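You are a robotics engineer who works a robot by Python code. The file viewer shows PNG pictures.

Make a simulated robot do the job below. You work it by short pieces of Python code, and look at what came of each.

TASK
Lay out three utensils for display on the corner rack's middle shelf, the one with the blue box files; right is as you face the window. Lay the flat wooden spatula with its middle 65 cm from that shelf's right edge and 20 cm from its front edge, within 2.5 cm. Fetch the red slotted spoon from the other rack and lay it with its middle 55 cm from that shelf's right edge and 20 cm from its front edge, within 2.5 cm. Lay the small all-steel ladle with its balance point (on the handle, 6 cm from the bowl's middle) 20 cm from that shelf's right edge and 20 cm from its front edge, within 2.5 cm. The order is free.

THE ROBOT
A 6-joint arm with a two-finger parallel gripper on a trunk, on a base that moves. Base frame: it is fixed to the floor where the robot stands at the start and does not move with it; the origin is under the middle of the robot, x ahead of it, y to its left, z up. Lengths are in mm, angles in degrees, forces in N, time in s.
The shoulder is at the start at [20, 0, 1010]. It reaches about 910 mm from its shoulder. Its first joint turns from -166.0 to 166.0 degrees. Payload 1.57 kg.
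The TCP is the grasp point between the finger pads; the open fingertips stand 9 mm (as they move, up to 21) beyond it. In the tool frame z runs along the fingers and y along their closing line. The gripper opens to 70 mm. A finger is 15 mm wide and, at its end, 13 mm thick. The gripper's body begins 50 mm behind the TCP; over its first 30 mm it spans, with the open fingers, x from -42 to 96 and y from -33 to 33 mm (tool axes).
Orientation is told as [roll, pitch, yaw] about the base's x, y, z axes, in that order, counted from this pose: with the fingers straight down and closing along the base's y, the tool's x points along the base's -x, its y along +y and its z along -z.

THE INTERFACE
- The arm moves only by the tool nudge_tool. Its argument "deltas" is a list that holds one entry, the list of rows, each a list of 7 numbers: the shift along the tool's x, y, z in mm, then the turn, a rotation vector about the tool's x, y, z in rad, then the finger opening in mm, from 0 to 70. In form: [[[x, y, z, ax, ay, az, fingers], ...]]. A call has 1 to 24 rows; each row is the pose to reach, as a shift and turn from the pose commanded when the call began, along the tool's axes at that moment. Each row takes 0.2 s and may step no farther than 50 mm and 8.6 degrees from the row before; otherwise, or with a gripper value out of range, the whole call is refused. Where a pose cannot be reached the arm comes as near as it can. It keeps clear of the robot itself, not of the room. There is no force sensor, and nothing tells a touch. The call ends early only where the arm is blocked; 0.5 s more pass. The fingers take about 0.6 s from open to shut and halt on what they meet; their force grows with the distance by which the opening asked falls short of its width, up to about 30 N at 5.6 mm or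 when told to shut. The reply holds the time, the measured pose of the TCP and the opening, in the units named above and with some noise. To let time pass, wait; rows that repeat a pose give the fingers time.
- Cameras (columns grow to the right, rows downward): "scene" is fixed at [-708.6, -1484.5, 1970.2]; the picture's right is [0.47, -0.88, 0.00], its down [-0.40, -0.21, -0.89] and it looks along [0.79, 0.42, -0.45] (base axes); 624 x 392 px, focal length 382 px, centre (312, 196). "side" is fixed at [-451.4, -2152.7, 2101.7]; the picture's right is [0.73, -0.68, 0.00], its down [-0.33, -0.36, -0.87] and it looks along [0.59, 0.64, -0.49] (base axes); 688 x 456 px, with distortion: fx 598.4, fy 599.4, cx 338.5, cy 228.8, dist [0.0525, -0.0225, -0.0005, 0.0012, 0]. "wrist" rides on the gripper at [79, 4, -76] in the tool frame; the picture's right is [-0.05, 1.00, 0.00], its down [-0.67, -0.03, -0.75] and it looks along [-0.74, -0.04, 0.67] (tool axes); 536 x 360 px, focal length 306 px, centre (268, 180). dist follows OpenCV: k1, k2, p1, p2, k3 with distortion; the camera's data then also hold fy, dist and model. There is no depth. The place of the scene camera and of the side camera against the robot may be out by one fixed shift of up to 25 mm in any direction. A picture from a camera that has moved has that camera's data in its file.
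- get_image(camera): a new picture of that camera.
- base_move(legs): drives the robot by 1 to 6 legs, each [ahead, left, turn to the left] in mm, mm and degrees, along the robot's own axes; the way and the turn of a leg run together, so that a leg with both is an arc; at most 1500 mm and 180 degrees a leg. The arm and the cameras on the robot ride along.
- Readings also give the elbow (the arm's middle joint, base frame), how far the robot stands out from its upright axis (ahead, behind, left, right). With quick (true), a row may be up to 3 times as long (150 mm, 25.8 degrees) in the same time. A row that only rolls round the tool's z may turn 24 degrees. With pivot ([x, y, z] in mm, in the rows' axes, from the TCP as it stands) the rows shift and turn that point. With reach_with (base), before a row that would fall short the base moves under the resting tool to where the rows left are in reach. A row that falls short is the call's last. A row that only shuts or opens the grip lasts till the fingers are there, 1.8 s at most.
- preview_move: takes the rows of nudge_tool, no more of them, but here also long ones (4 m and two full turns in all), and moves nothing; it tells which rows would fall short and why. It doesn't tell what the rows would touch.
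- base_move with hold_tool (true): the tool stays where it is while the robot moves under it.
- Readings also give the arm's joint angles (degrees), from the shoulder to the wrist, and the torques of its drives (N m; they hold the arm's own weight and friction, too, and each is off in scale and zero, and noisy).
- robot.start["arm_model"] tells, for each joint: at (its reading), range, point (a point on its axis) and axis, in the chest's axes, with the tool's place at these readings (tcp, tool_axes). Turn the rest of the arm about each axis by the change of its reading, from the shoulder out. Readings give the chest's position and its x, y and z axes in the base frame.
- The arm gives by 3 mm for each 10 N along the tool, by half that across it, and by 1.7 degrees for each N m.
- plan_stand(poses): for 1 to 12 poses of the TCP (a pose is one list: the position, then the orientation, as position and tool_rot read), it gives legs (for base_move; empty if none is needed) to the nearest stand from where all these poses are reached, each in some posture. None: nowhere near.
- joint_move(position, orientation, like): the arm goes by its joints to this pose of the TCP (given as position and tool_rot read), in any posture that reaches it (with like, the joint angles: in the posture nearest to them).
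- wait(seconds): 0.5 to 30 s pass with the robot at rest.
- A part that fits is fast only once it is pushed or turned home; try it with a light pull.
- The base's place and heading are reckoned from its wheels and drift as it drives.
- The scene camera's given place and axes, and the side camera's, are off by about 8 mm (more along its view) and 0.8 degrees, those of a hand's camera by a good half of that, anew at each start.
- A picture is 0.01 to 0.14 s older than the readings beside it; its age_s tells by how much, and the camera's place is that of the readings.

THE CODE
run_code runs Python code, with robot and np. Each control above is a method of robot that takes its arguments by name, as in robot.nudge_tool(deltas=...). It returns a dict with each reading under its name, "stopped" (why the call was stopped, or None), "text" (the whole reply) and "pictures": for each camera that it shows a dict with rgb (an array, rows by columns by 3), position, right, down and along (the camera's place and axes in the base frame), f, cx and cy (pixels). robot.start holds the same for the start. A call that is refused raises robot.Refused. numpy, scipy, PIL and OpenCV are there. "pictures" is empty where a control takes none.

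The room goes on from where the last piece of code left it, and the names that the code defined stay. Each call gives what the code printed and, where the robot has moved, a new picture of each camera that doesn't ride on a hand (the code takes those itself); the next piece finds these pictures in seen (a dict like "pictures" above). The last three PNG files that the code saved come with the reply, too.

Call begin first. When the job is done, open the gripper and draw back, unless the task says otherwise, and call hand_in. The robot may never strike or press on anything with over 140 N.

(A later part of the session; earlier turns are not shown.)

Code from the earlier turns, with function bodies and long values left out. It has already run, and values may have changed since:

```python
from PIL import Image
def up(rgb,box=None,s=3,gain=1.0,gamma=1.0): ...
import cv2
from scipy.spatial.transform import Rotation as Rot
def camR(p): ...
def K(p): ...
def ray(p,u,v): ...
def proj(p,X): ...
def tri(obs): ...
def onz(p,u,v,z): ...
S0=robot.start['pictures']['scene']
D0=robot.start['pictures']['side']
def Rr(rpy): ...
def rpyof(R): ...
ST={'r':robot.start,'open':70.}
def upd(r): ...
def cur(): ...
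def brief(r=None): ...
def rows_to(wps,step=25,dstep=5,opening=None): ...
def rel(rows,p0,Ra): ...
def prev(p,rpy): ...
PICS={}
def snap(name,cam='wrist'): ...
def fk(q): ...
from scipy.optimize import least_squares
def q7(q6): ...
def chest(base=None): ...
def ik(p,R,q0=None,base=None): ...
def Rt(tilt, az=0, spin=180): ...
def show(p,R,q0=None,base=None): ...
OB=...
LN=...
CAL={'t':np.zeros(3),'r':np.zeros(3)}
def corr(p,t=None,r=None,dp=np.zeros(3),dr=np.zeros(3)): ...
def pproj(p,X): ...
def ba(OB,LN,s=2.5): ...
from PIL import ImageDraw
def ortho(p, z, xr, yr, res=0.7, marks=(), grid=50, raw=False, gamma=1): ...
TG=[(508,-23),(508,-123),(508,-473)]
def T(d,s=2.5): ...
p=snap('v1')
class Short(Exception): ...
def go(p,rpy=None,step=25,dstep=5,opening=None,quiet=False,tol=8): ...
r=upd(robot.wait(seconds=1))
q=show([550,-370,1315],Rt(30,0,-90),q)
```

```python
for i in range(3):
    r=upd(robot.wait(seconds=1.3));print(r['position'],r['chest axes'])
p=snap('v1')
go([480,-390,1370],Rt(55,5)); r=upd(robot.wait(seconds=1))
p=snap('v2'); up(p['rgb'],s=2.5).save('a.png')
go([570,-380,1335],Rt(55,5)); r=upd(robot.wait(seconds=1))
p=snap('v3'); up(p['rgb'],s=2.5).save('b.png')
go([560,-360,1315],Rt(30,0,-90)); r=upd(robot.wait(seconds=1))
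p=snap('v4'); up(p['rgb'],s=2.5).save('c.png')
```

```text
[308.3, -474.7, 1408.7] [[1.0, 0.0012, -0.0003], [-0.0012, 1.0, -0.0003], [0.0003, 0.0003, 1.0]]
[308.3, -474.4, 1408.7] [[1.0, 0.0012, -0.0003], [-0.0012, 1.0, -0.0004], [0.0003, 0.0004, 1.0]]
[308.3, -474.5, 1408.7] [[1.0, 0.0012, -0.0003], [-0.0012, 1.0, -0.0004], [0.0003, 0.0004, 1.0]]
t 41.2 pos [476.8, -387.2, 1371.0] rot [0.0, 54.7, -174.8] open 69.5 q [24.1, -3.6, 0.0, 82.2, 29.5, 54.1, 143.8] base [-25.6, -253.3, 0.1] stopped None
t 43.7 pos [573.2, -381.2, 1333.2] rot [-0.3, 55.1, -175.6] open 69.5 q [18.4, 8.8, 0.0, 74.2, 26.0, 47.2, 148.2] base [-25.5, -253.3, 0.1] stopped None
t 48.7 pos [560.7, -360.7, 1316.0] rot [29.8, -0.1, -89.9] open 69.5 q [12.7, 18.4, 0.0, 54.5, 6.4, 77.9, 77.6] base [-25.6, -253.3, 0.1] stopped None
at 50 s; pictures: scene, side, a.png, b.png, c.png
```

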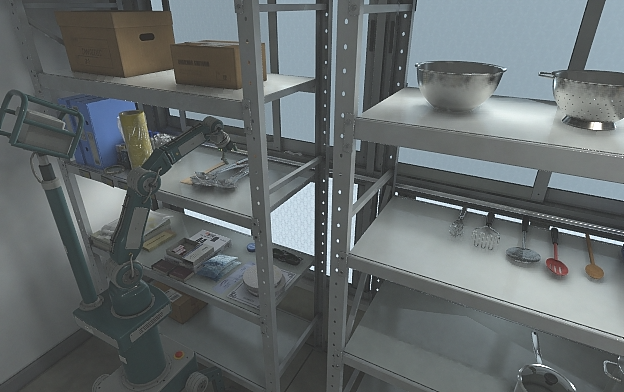

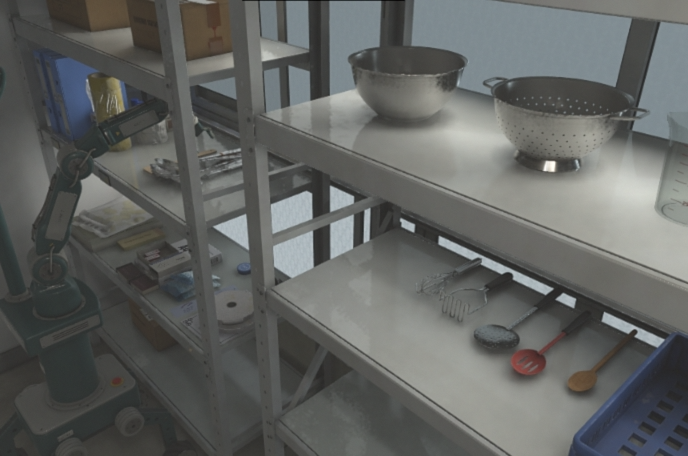

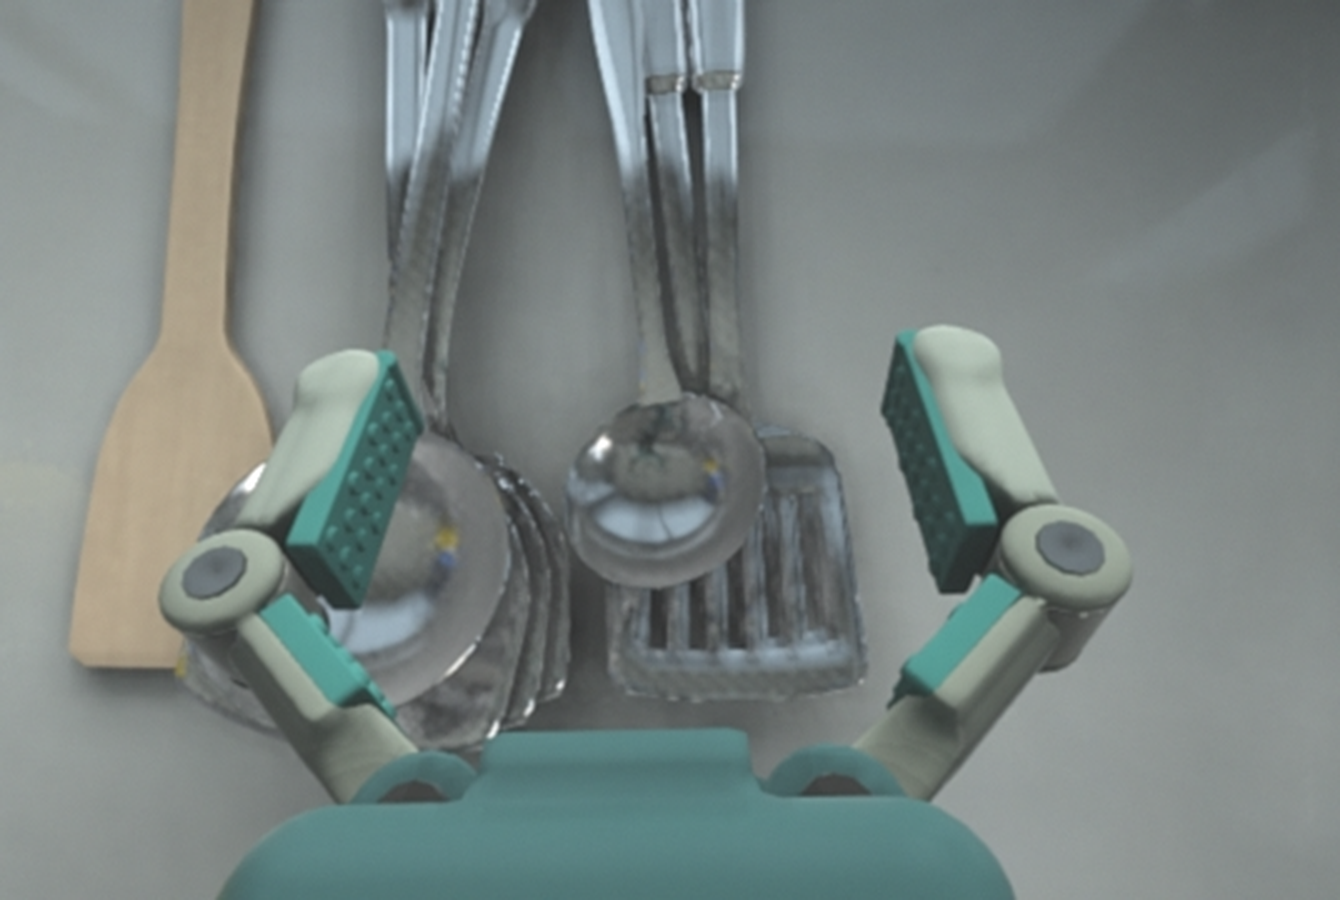

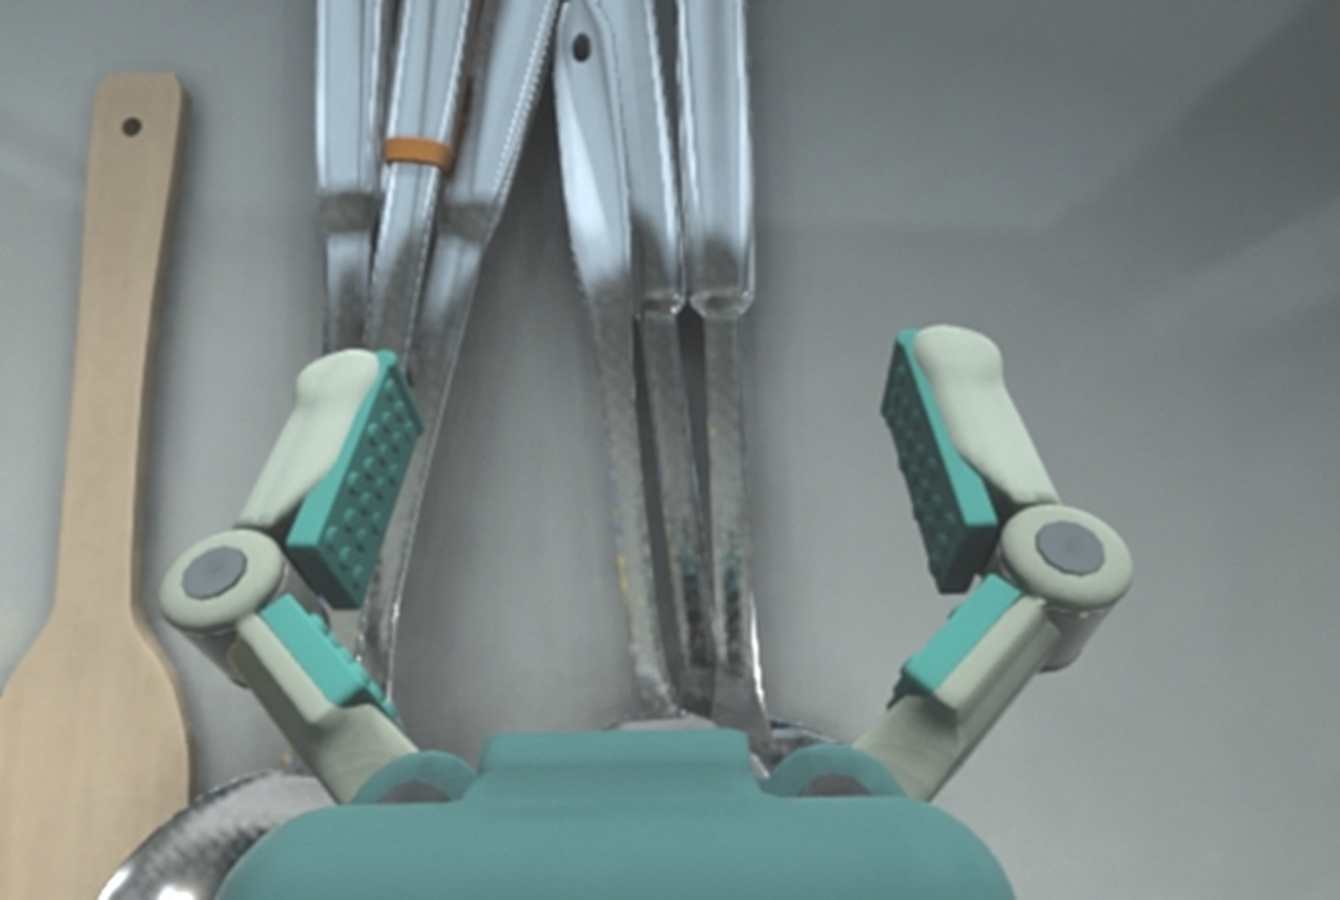

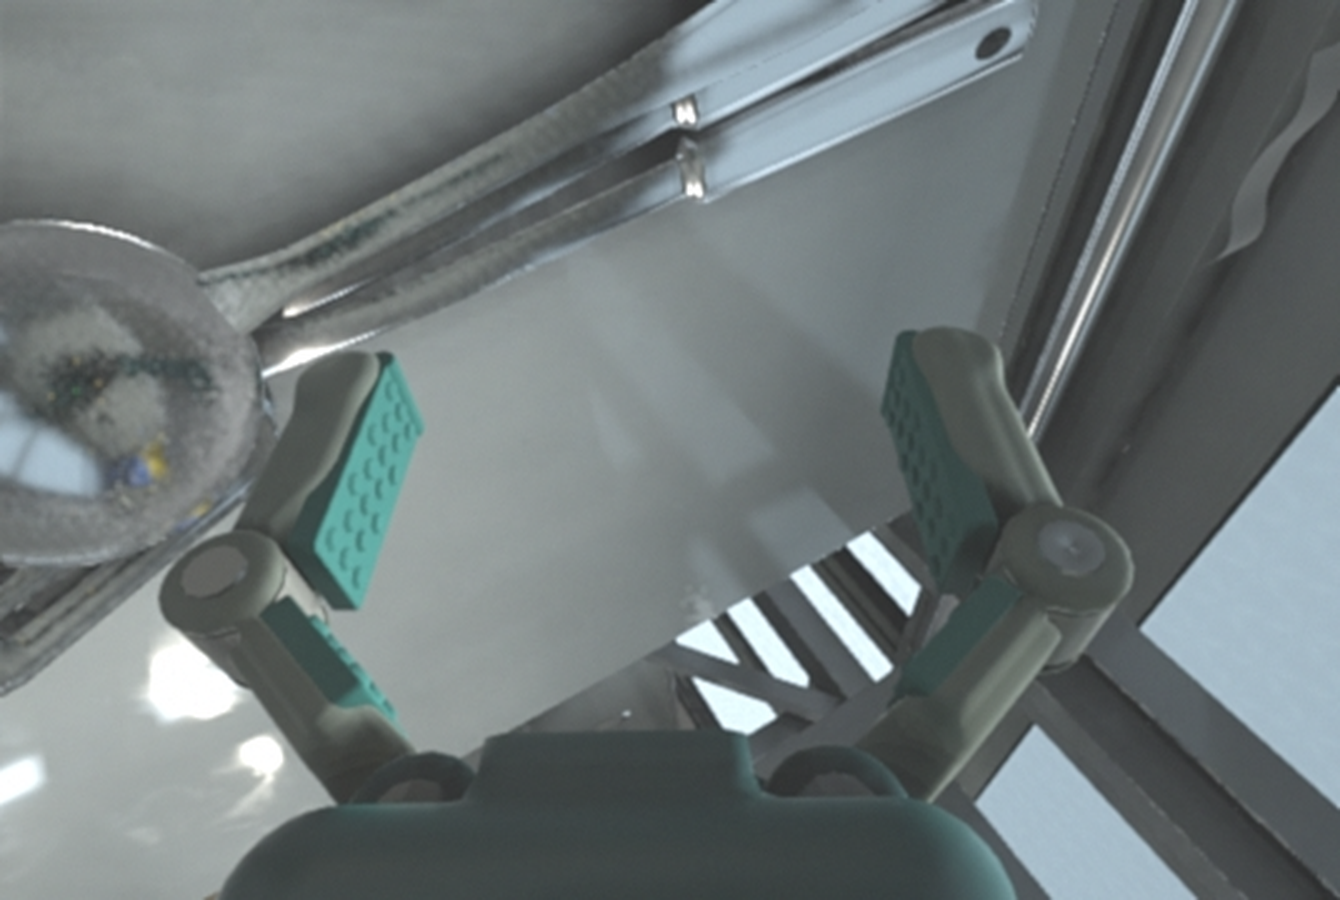

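```python
go([555,-290,1310],Rt(30,0,-90)); r=upd(robot.wait(seconds=1))
p=snap('v5'); up(p['rgb'],s=2.5).save('a.png')
go([500,-400,1370],Rt(30,0,-60))
go([440,-480,1370],Rt(25,0,0),dstep=8)
go([480,-500,1340],Rt(25,0,90),dstep=8)
go([545,-490,1270],Rt(25,0,90)); r=upd(robot.wait(seconds=1))
p=snap('v6'); up(p['rgb'],s=2.5).save('b.png')
go([545,-450,1290],Rt(25,0,90)); r=upd(robot.wait(seconds=1))
p=snap('v7'); up(p['rgb'],s=2.5).save('c.png')
```

```text
t 50.9 pos [554.2, -292.5, 1308.4] rot [30.3, 0.0, -90.0] open 69.5 q [4.8, 14.1, 0.0, 62.0, 2.5, 73.7, 85.3] base [-25.6, -253.3, 0.1] stopped None
t 53.9 pos [501.3, -397.4, 1371.1] rot [26.4, -14.7, -63.2] open 69.5 q [19.3, 14.1, 0.0, 50.8, 9.2, 86.5, 42.4] base [-25.6, -253.3, 0.1] stopped None
t 56.0 pos [435.5, -480.1, 1371.4] rot [-0.1, -25.0, -0.1] open 69.5 q [32.0, 12.9, 0.0, 51.0, 12.8, 94.3, -28.4] base [-25.6, -253.3, 0.1] stopped None
t 59.4 pos [482.9, -498.7, 1341.3] rot [-24.9, 0.1, 90.3] open 69.5 q [30.9, 20.2, 0.0, 46.0, 12.5, 92.0, -118.1] base [-25.6, -253.3, 0.1] stopped None
t 60.7 pos [546.6, -489.7, 1268.4] rot [-25.3, -0.4, 89.7] open 69.5 q [26.6, 24.5, 0.0, 52.0, 11.2, 80.8, -115.8] base [-25.5, -253.3, 0.1] stopped None
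t 63.0 pos [545.1, -449.5, 1288.2] rot [-24.8, 0.2, 90.3] open 69.5 q [22.5, 22.1, 0.0, 52.4, 9.2, 82.3, -112.0] base [-25.6, -253.3, 0.1] stopped None
at 64 s; pictures: scene, side, a.png, b.png, c.png
```

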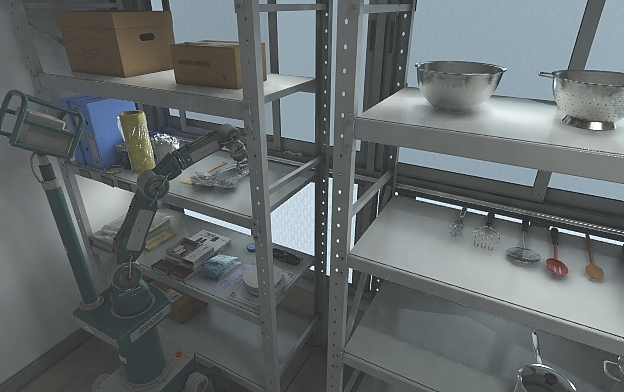

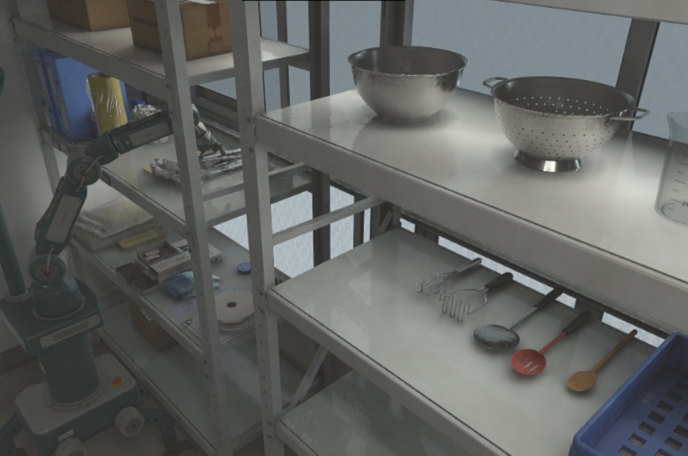

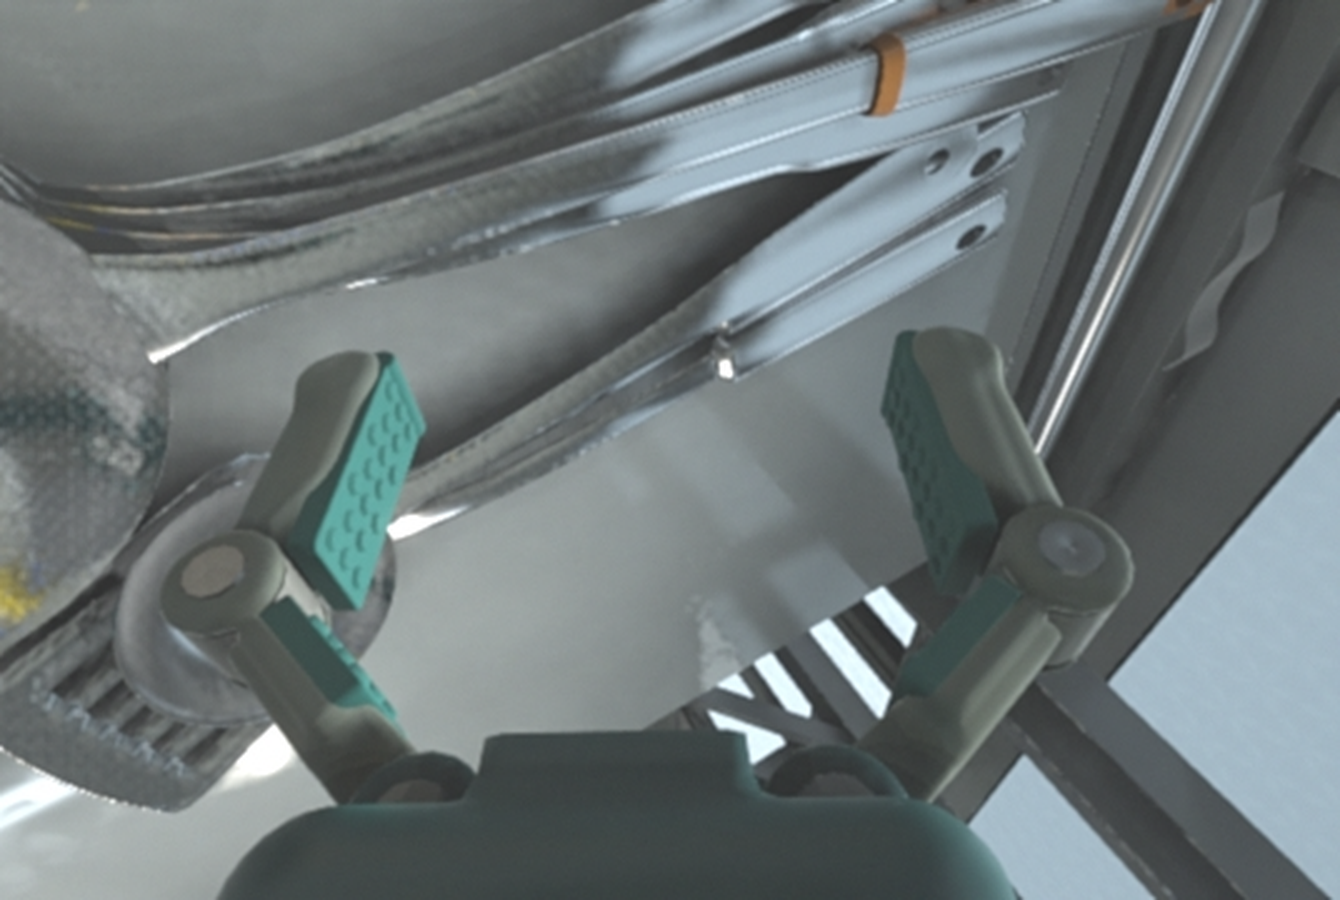

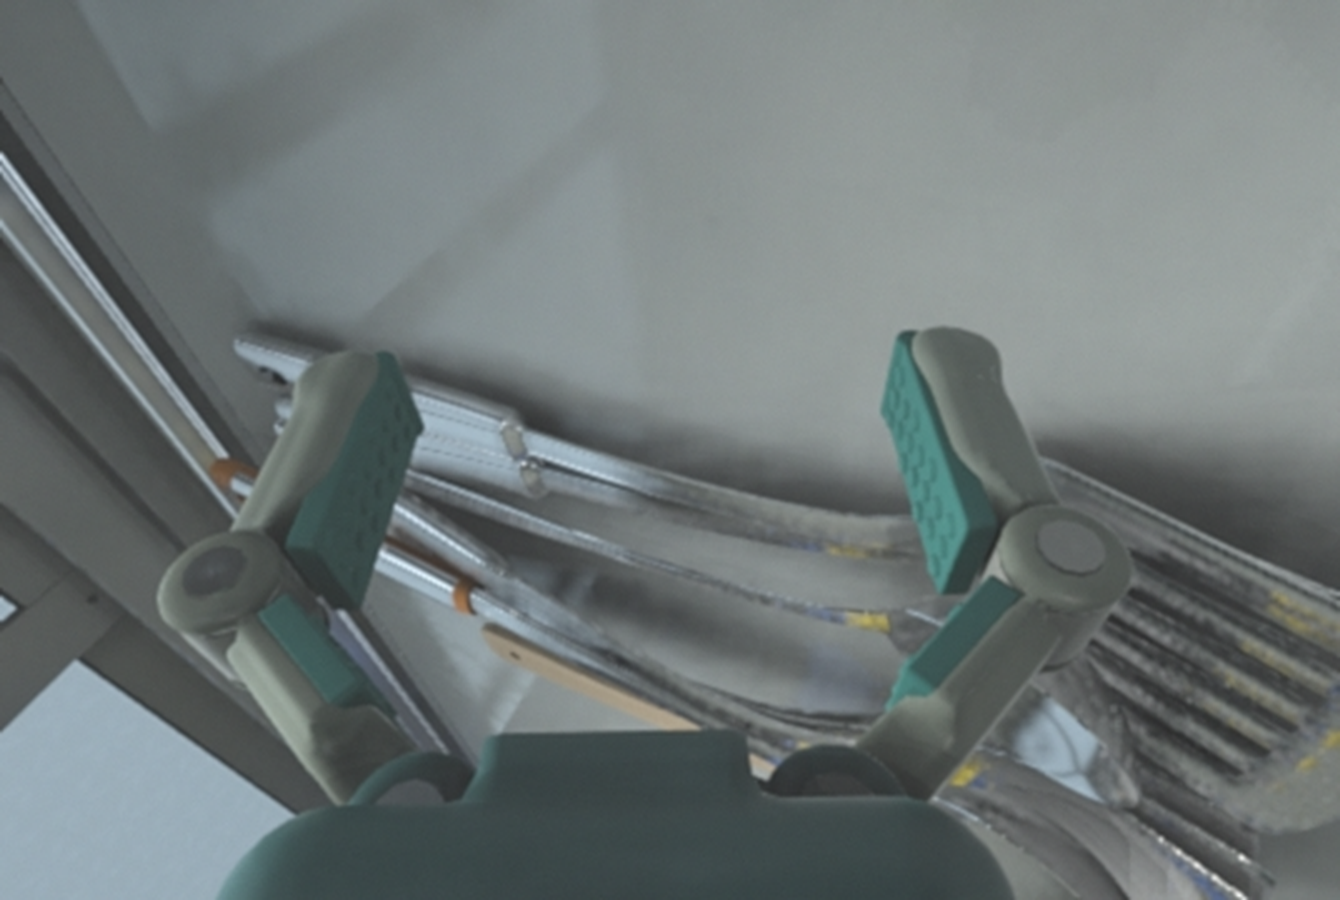

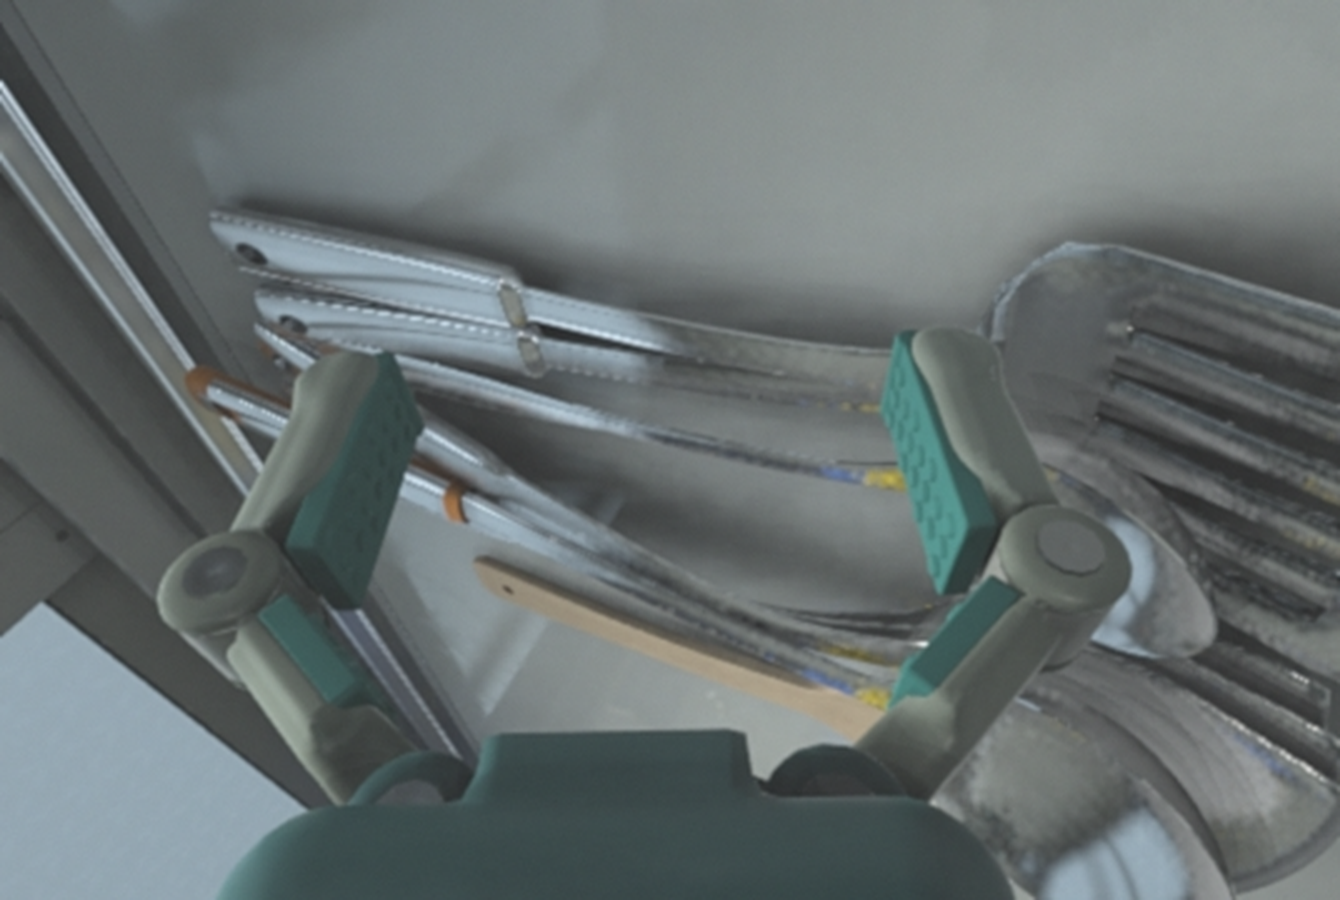

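```python
OB['sp_hole'].update({'v3':(132,126),'v6':(515,655),'v7':(507,589)})
OB['ld_hole'].update({'v3':(581,47),'v5':(937,161)})
OB['t1_hole'].update({'v5':(987,161),'v7':(291,324)})
OB['t2_hole']={'w5':(653,71),'v4':(993,43),'v5':(971,237),'v7':(250,254)}
OB['orange'].update({'v3':(419,151),'v5':(889,73)})
OB['ring2'].update({'v2':(717,80),'v3':(722,303)})
OB['sp_tipL'].update({'v2':(86,666)})
LN['right'].update({'v4':[(530,717),(905,515)],'v5':[(650,726),(925,566)]})
def shifted(p,g):
    # g=(dx,dy,dtheta mrad): world(shelf frame) = Rz*(odo-c)+c+d, c=(500,-300)
    Rz=Rot.from_euler('z',g[2]/1000).as_matrix();c=np.array([500,-300,0.]);q=dict(p)
    q['position']=Rz@(p['position']-c)+c+[g[0],g[1],0]
    for k in('right','down','along'): q[k]=Rz@p[k]
    return q
def ba(OB,LN,ref='v',s=2.5):
    names=sorted({n for o in list(OB.values())+list(LN.values()) for n in o})
    grp=sorted({n[0] for n in names}-{ref}); keys=list(OB); nk=3*len(keys); ng=3*len(grp)
    X0=[tri([(PICS[n],u/s,v/s) for n,(u,v) in OB[k].items()])[0] for k in keys]
    x0=np.r_[np.zeros(6),[314,0,1201,-673,0,1201],np.ravel(X0),np.zeros(ng),np.zeros(6*len(names))]
    def f(x):
        t,r=x[:3],x[3:6]/1000; fx,fs,fz,ry,rs,rz=x[6:12]; X=x[12:12+nk].reshape(-1,3); G=dict(zip(grp,x[12+nk:12+nk+ng].reshape(-1,3))); D=x[12+nk+ng:].reshape(-1,6)
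        P={n:shifted(corr(PICS[n],t,r,D[i,:3],D[i,3:]/1000),G.get(n[0],np.zeros(3))) for i,n in enumerate(names)}
        res=[t/3,r/0.007,(D[:,:3]/0.5).ravel(),(D[:,3:]/1.5).ravel(),[(fz-rz)/1.0,(fs+rs)/1]]
        for k,Xi in zip(keys,X):
            for n,uv in OB[k].items(): res.append((pproj(P[n],Xi)[0]-np.array(uv)/s)/0.6)
        for k,(A,d) in {'front':(np.array([fx,-350,fz]),np.array([fs/1000,1,0])),'right':(np.array([500,ry,rz]),np.array([1,rs/1000,0]))}.items():
            for n,l in LN[k].items():
                nn=np.cross(A-P[n]['position'],d);nn/=np.linalg.norm(nn);M=np.array([P[n]['right'],P[n]['down'],P[n]['along']])
                for u,v in l:
                    rr=M.T@np.array([(u/s-268)/305.5,(v/s-180)/305.5,1]); res.append([rr@nn*305/0.6])
        return np.concatenate(res)
    so=least_squares(f,x0); x=so.x; sd=np.sqrt(np.diag(np.linalg.inv(so.jac.T@so.jac)))
    print('cost',so.cost*2,len(so.fun)-len(x),'cal',x[:6],sd[:6]);print('lines',x[6:12],sd[6:12])
    for i,k in enumerate(keys): print(k,x[12+3*i:15+3*i],sd[12+3*i:15+3*i])
    G=dict(zip(grp,x[12+nk:12+nk+ng].reshape(-1,3)));print(G)
    D=x[12+nk+ng:].reshape(-1,6)
    PC={n:shifted(corr(PICS[n],x[:3],x[3:6]/1000,D[i,:3],D[i,3:]/1000),G.get(n[0],np.zeros(3))) for i,n in enumerate(names)}
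    return x,PC
x,PC=ba(OB,LN)
CAL['t']=x[:3];CAL['r']=x[3:6]/1000
p=corr(PICS['v3']);R=Rr(p['st']['tool_rot']);Tt=np.array(p['st']['position'])
for sg in(-1,1):
    print([ (pproj(p,Tt+R@np.array([a,sg*36,9]))[0]*2.5) for a in(-7.5,7.5)])
# strips: each view projected to z=1222 around the ladle handle
ims=[ortho(PC[n],1222,(490,640),(-430,-330),0.3,raw=True,grid=10) for n in('v3','v2','w6','v4')]
W=Image.new('RGB',(sum(i.width for i in ims),ims[0].height));o=0
for i in ims: W.paste(i,(o,0));o+=i.width
W.save('a.png')
ims=[ortho(PC[n],1222,(490,640),(-430,-330),0.3,raw=True,grid=10) for n in('w9','v7','v6','v5')]
W=Image.new('RGB',(sum(i.width for i in ims),ims[0].height));o=0
for i in ims: W.paste(i,(o,0));o+=i.width
W.save('b.png')
for n in('v3','v2','w6','v4','w9','v7','v6','v5'): print(n,PC[n]['position'])
```

```text
cost 85.7677291097679 89 cal [ 3.6  0.1  4.3 -0.5  2.6 -1.1] [0.6 0.9 1.  2.  1.5 1.5]
lines [ 313.6   -0.9 1197.5 -669.4    1.  1198.5] [0.7 3.  1.4 1.1 3.1 1.4]
sp_hole [ 686.1 -192.3 1206.3] [1.  0.7 1.1]
ld_hole [ 712.2 -343.3 1212.7] [1.1 0.5 1.2]
t1_hole [ 738.8 -352.6 1211.2] [1.1 0.5 1.1]
orange [ 668.7 -300.2 1228.4] [1.  0.5 1.1]
sp_tipL [ 404.7 -177.2 1206.2] [0.8 1.  1.3]
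ring2 [ 630.4 -391.3 1210.7] [0.9 0.5 1.2]
ring1 [ 627.5 -372.5 1212.3] [1.2 0.6 1.7]
t2_hole [ 740.3 -382.9 1211.8] [1.1 0.5 1.1]
{'w': array([-1.2,  4.3,  3.8])}
[array([416.1, 425.3]), array([384. , 352.1])]
[array([882.3, 406.3]), array([898.8, 329.1])]
v3 [ 557.1 -390.6 1437.7]
v2 [ 462.4 -395.5 1475.3]
w6 [ 468.5 -234.4 1501.7]
v4 [ 530.6 -284.4 1384.7]
w9 [ 360.8 -525.5 1504.3]
v7 [ 507.3 -525.3 1353.4]
v6 [ 508.5 -565.5 1333.1]
v5 [ 523.9 -216.5 1376.4]
at 64 s; pictures: a.png, b.png
```

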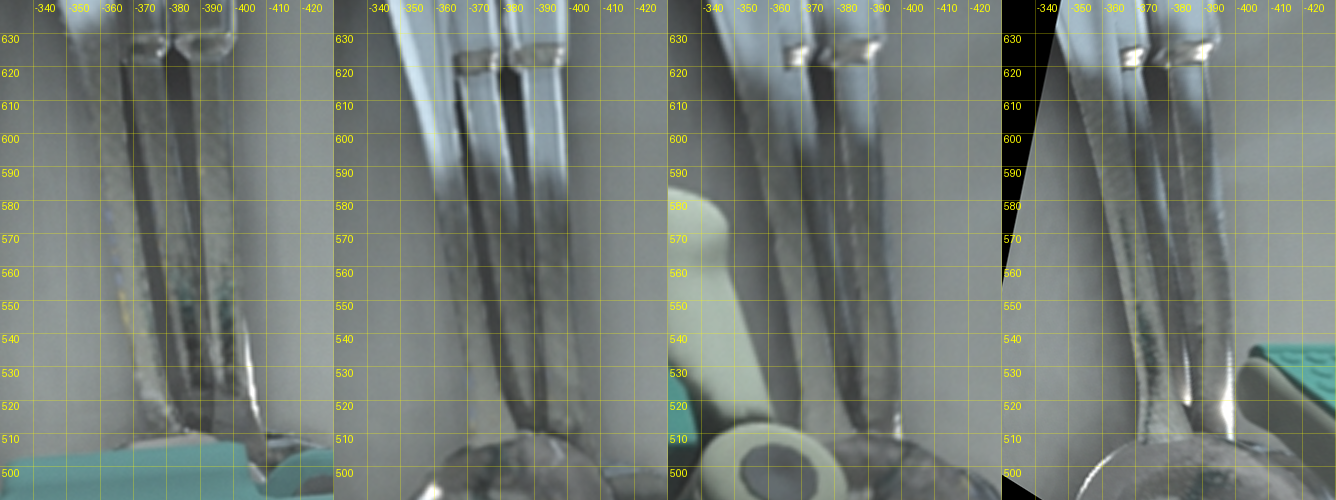

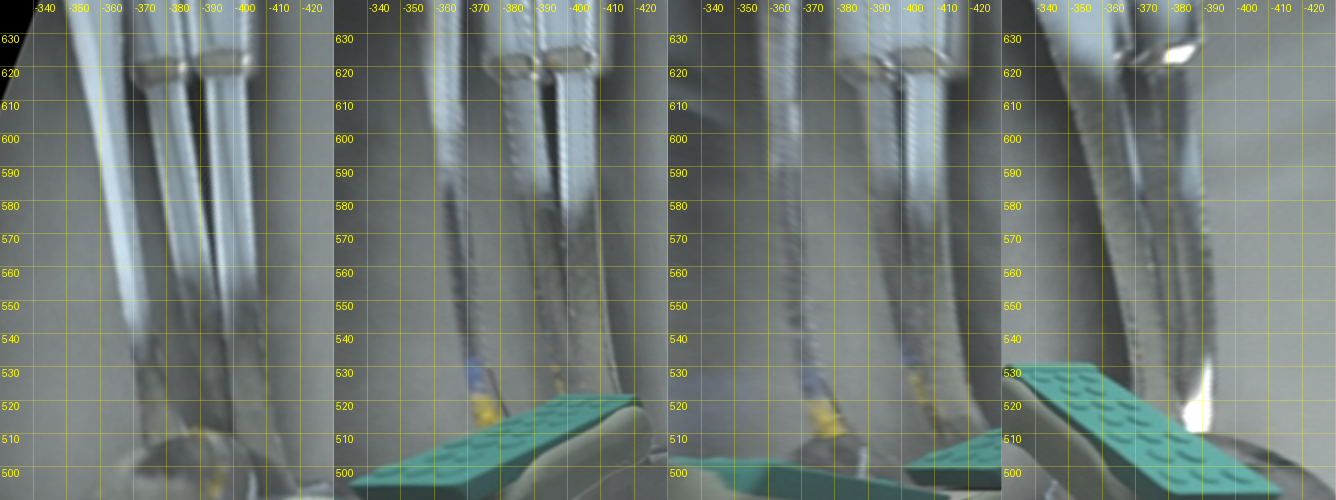

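```python
def fitcircle(obs,x0,s=2.5,ell=False):
    def f(x):
        n=Rot.from_euler('xy',x[3:5],degrees=True).as_matrix();res=[]
        for p,pts in obs:
            th=np.linspace(0,2*np.pi,360)
            C=x[:3]+(np.c_[x[5]*np.cos(th),(x[6] if ell else x[5])*np.sin(th),0*th])@n.T
            uv=pproj(p,C)
            for u,v in pts:
                a=np.array([u,v])/s;d=np.linalg.norm(uv-a,axis=1);i=min(np.argmin(d),358);t=uv[i+1]-uv[i];t/=np.linalg.norm(t)
                res.append(t[0]*(a-uv[i])[1]-t[1]*(a-uv[i])[0])
        return res
    so=least_squares(f,x0,diff_step=1e-4,x_scale=1.0);print('rms',np.std(so.fun));return so.x
rim={'v2':[(567,505),(600,572),(650,587),(720,560),(764,480),(750,420),(690,393),(625,405),(585,445)],
'w3':[(549,175),(570,213),(620,222),(680,185),(706,115),(690,78),(650,70),(590,100),(560,140)],
'v4':[(0,222),(100,228),(200,275),(258,350),(255,430),(200,520),(80,563)],
'v7':[(1215,630),(1170,658),(1190,540),(1130,475)],'v5':[(240,455),(150,520),(117,620),(150,700),(220,722),(397,570)]}
print(fitcircle([(PC[n],v) for n,v in rim.items()],[478,-382,1238,-15,20,33,33],ell=True))
go([480,-500,1340],Rt(25,0,90))
def grip(o,n=3):
    ST['open']=o; r=upd(robot.nudge_tool(deltas=[[[0,0,0,0,0,0,float(o)]]*n])); print('opening',r['opening']); return r
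ims=[]
for o in(45,24,10,0):
    grip(o,5);p=snap('f%d'%o);ims.append(up(p['rgb'],(168,90,368,260),s=3.5))
W=Image.new('RGB',(1400,1190))
for i,im in enumerate(ims): W.paste(im,((i%2)*700,(i//2)*595))
W.save('a.png'); grip(24)
```

```text
rms 2.441851232592096
[ 478.8 -382.  1231.2  -14.    21.6   33.7   35. ]
t 65.7 pos [480.3, -500.7, 1344.3] rot [-24.9, 0.2, 89.5] open 69.5 q [31.1, 20.2, 0.0, 45.4, 12.2, 92.3, -117.9] base [-25.6, -253.3, 0.1] stopped None
opening 44.6
opening 23.5
opening 9.5
opening 0.4
opening 23.8
at 73 s; pictures: scene, side, a.png
```

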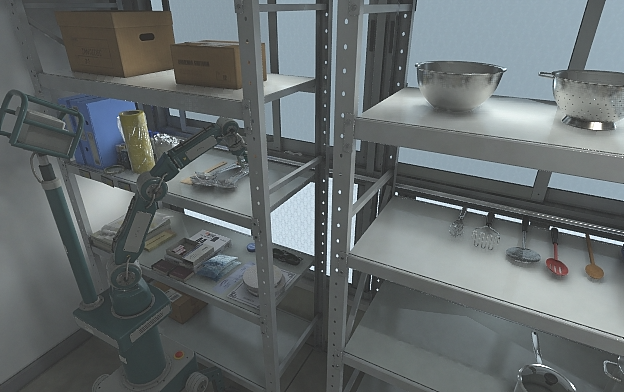

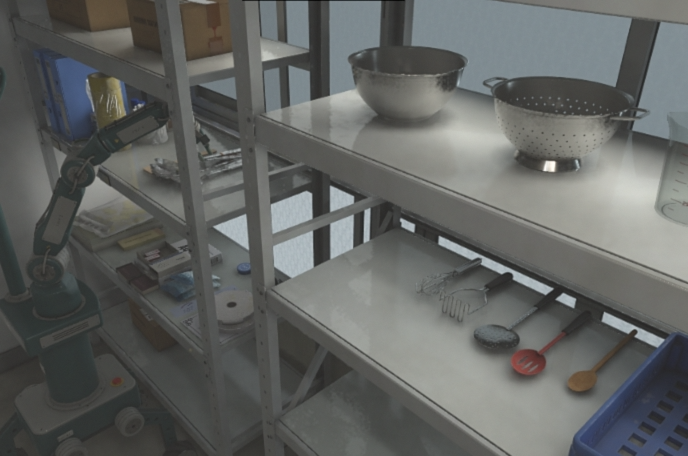

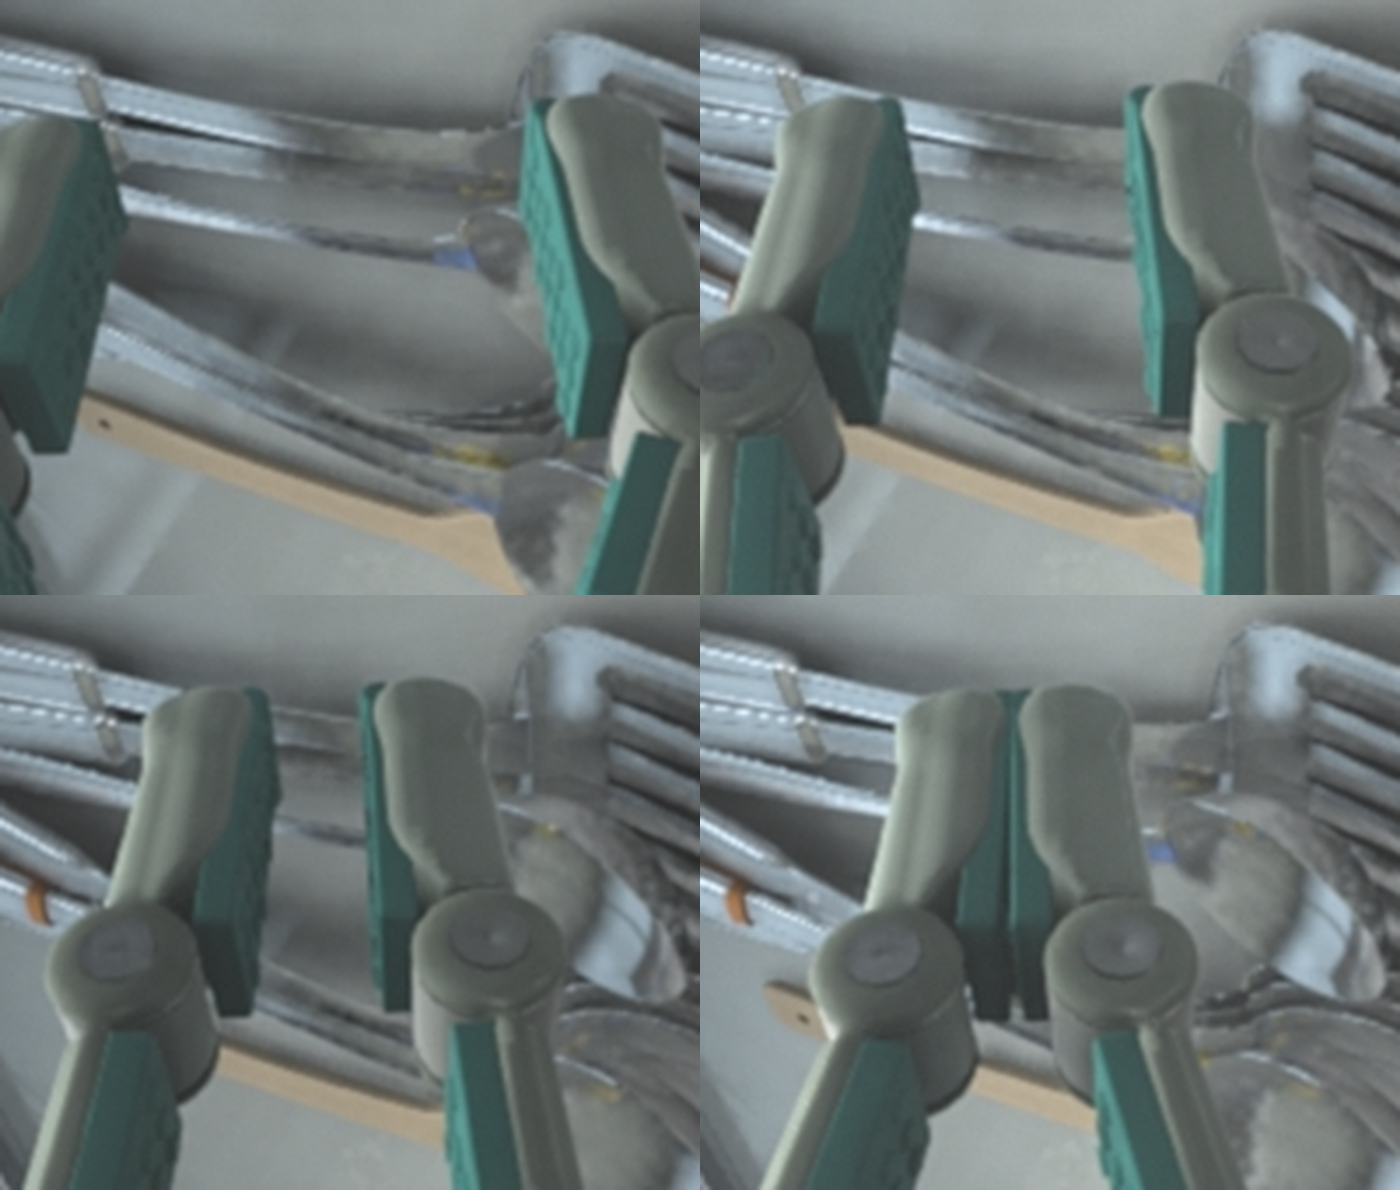

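```python
def toolpt(p,u,v,xp):
    q=corr(p);R=Rr(p['st']['tool_rot']);Tt=np.array(p['st']['position'])
    o,r=ray(q,u,v);o=R.T@(o-Tt);r=R.T@r; return o+r*(xp-o[0])/r[0]
for n,L,Rg in [('f45',(97,121),(533,100)),('f24',(898-700,99),(1130-700,88)),('f10',(264,690-595),(364,684-595)),('f0',(1005-700,690-595),(1015-700,690-595))]:
    print(n,[toolpt(PICS[n],168+u/3.5,90+v/3.5,7.5) for u,v in(L,Rg)])
print([toolpt(PICS['v3'],u/2.5,v/2.5,7.5) for u,v in((392,352),(903,333))])
def Rg(tilt,az,roll=0,spin=180):
    # roll>0: left finger lower (wrist leans left)
    return Rot.from_euler('z',az,degrees=True).as_matrix()@Rot.from_euler('x',-roll,degrees=True).as_matrix()@Rt(tilt,0,spin)
print(Rg(20,8,14)[:,2])
q=[20,20,0,50,10,80,150]
for p,R in [([540,-368,1238],Rg(20,8,14)),([535,-360,1300],Rg(20,8,14)),([512,-476,1290],Rg(20,15,0)),([512,-476,1222],Rg(20,15,0))]: q=show(p,R,q)
```

```text
f45 [array([  7.5, -22. ,  14.9]), array([ 7.5, 22.9, 15.3])]
f24 [array([  7.5, -11. ,  18. ]), array([ 7.5, 13.5, 18.1])]
f10 [array([ 7.5, -3.9, 18.1]), array([ 7.5,  6.7, 18.4])]
f0 [array([ 7.5, -0.7, 17.3]), array([ 7.5,  0.3, 17.3])]
[array([  7.5, -34.8,   8.9]), array([ 7.5, 36.4,  8.1])]
[ 0.4 -0.2 -0.9]
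p [ 540. -368. 1238.] err 0.0 q [  9.5  14.4   0.   71.9  -6.9  70.4 161. ] elbow [ 119.4 -275.8 1351.1] wrist [ 469.2 -334.  1412.2] cam [ 585.  -341.5 1334.5]
p [ 535. -360. 1300.] err 0.0 q [  8.7  16.4   0.   58.8  -7.   81.5 160.5] elbow [ 131.6 -275.8 1346.4] wrist [ 464.2 -326.  1474.2] cam [ 580.  -333.5 1396.5]
p [ 512. -476. 1290.] err 0.0 q [ 27.7  24.3   0.   47.9  13.4  92.7 139.8] elbow [ 157.2 -340.3 1324.1] wrist [ 448.8 -492.9 1469.6] cam [ 559.6 -467.4 1388.4]
p [ 512. -476. 1222.] err 0.0 q [ 27.7  19.9   0.   65.9  13.7  79.5 136.6] elbow [ 135.1 -328.7 1337.4] wrist [ 448.8 -492.9 1401.6] cam [ 559.6 -467.4 1320.4]
at 73 s; pictures: none, as the robot has not moved
```

```python
rim2={'w3':[(281,330),(300,270),(360,210),(440,184),(510,205),(537,250),(520,310),(440,385)],'w4':[(365,650),(390,570),(460,515),(540,501),(610,530),(641,600),(620,680)],'w8':[(1024,355),(1050,315),(1120,300),(1220,320),(1300,385),(1316,430),(1280,478),(1200,487),(1100,455)],'v2':[(510,530),(490,620),(440,680),(470,455)]}
print(fitcircle([(PC[n],v) for n,v in rim2.items()],[450,-285,1250,0,20,48,48],ell=True))
go([450,-430,1350],Rt(20,0,0),dstep=8)
go([480,-400,1335],Rt(18,0,-90),dstep=8)
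go([500,-370,1320],Rg(15,9,7,-179.9),dstep=8)
RL=Rg(13,9,14); H=np.array([539,-371.2,1223.]); zt=RL[:,2]
PG=H-13*zt; print(PG)
go(PG-35*zt,RL); upd(robot.wait(seconds=1)); brief()
def overlay(p,pts,box=None,s=2.5,raw=False):
    q=p if raw else corr(p); I=up(p['rgb'],box,s);d=ImageDraw.Draw(I);o=np.array(box[:2]) if box else np.zeros(2)
    for X in pts:
        u,v=(pproj(q,np.array(X,float))[0]-o)*s;d.ellipse([u-3,v-3,u+3,v+3],outline=(255,0,0))
    return I
p=snap('v8'); overlay(p,[H+k*np.array([np.cos(.157),np.sin(.157),0]) for k in(-20,0,20,40,60)]).save('a.png')
```

```text
rms 0.5636791193169702
[ 450.1 -291.3 1252.2    2.1   22.9   47.8   46.3]
t 75.9 pos [445.9, -430.9, 1347.9] rot [-0.2, -20.2, -0.1] open 23.8 q [24.6, 10.7, 0.0, 57.5, 8.1, 93.2, -22.7] base [-25.6, -253.3, 0.1] stopped None
t 78.7 pos [479.9, -398.6, 1335.8] rot [18.1, 0.1, -89.7] open 23.8 q [18.9, 15.0, 0.0, 53.2, 6.1, 94.6, 72.4] base [-25.5, -253.3, 0.1] stopped None
t 81.1 pos [502.8, -371.1, 1317.9] rot [7.2, 14.7, -169.1] open 23.8 q [12.8, 16.9, 0.0, 53.1, -0.8, 93.6, 157.2] base [-25.6, -253.3, 0.1] stopped None
[ 535.6 -368.6 1235.3]
t 82.2 pos [524.3, -360.0, 1269.9] rot [14.6, 13.0, -167.9] open 23.8 q [8.1, 16.4, 0.0, 62.7, -9.3, 83.9, 161.1] base [-25.6, -253.3, 0.1] stopped None
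t 83.2 pos [524.2, -360.3, 1270.2] rot [14.5, 13.0, -167.9] open 23.8 q [8.1, 16.4, 0.0, 62.7, -9.2, 83.9, 161.1] base [-25.6, -253.3, 0.1] stopped None
at 83 s; pictures: scene, side, a.png
```

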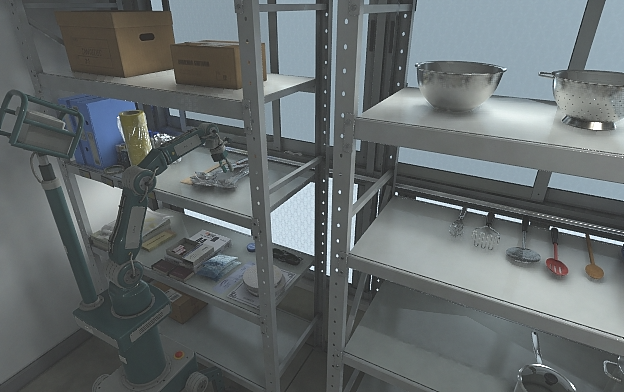

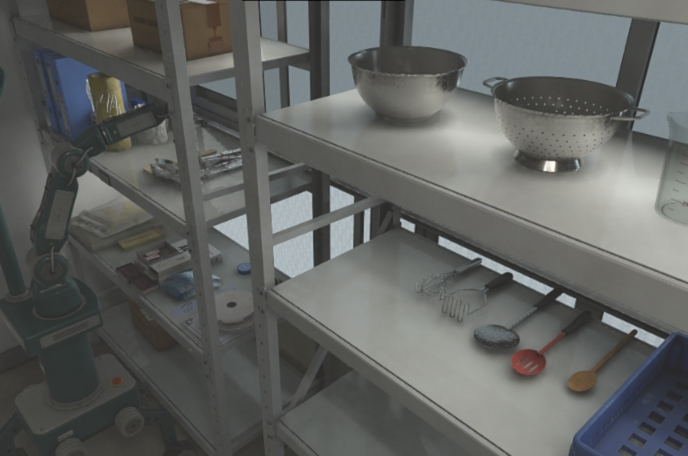

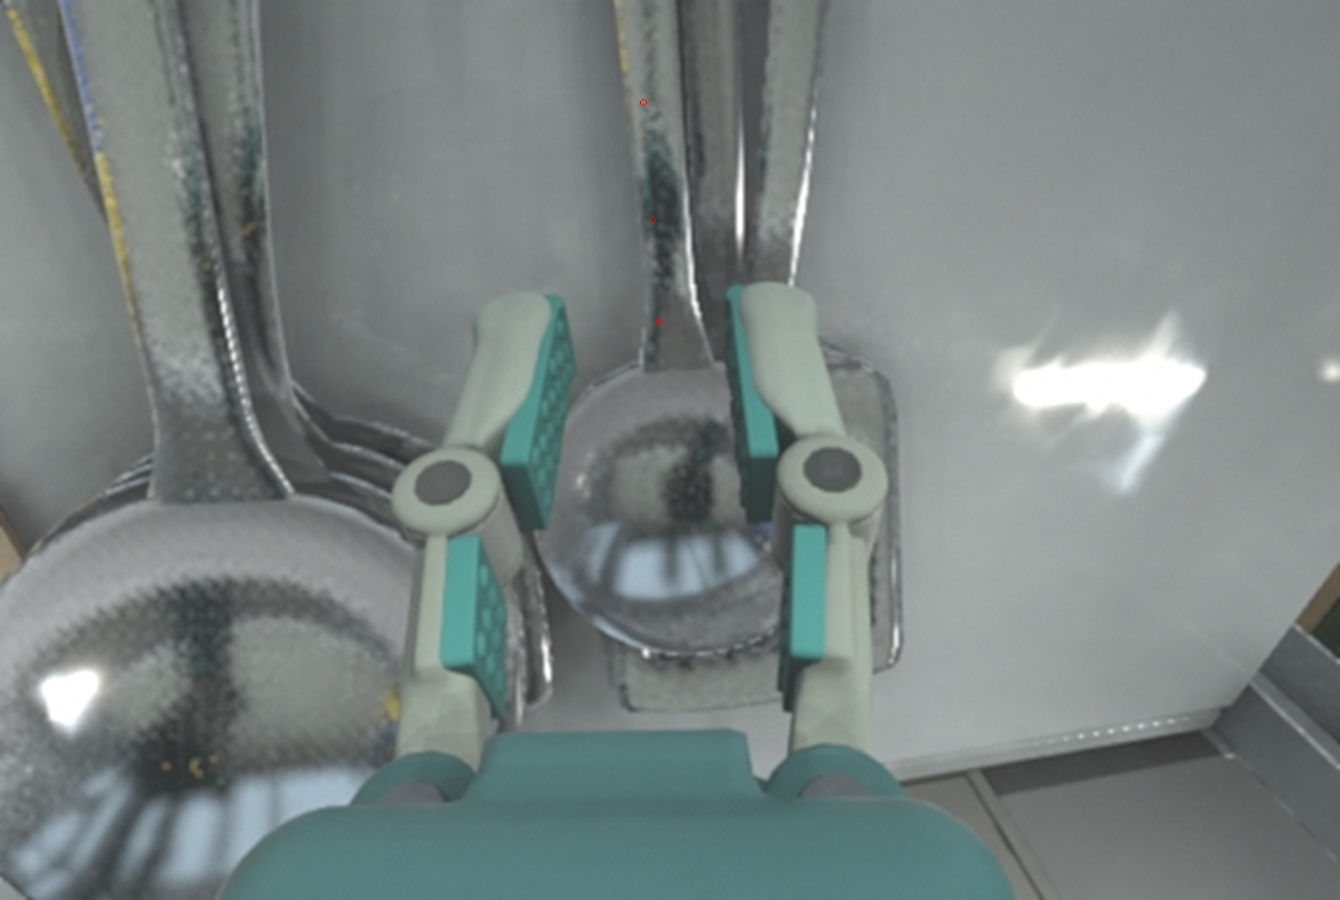

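```python
H=np.array([539,-372.5,1223.]);PG=H-13*zt;print(PG)
go(PG-12*zt,RL,step=8); upd(robot.wait(seconds=.6)); brief()
p=snap('v9'); overlay(p,[H+k*np.array([np.cos(.157),np.sin(.157),0]) for k in(-20,0,20,40,60)]).save('a.png')
go(PG,RL,step=4); upd(robot.wait(seconds=.6)); brief(); print(ST['r']['joint torques'])
p=snap('v10'); overlay(p,[H+k*np.array([np.cos(.157),np.sin(.157),0]) for k in(-20,0,20,40,60)]).save('b.png')
```

```text
[ 535.6 -369.9 1235.3]
t 84.3 pos [533.8, -368.9, 1245.6] rot [14.0, 12.6, -167.5] open 23.8 q [9.2, 17.3, 0.0, 65.3, -8.5, 80.6, 160.2] base [-25.6, -253.3, 0.1] stopped None
t 84.9 pos [533.8, -368.8, 1245.8] rot [14.0, 12.6, -167.5] open 23.8 q [9.1, 17.3, 0.0, 65.3, -8.6, 80.6, 160.2] base [-25.6, -253.3, 0.1] stopped None
t 85.7 pos [534.4, -370.1, 1234.1] rot [14.5, 12.5, -168.0] open 23.8 q [9.0, 16.7, 0.0, 68.0, -9.2, 78.4, 161.1] base [-25.6, -253.3, 0.1] stopped None
t 86.3 pos [534.4, -370.0, 1234.4] rot [14.5, 12.6, -168.0] open 23.8 q [9.0, 16.7, 0.0, 68.0, -9.2, 78.4, 161.1] base [-25.6, -253.3, 0.1] stopped None
[-0.12, -18.43, -1.3, -8.16, -0.28, -0.26, 0.12]
at 86 s; pictures: scene, side, a.png, b.png
```

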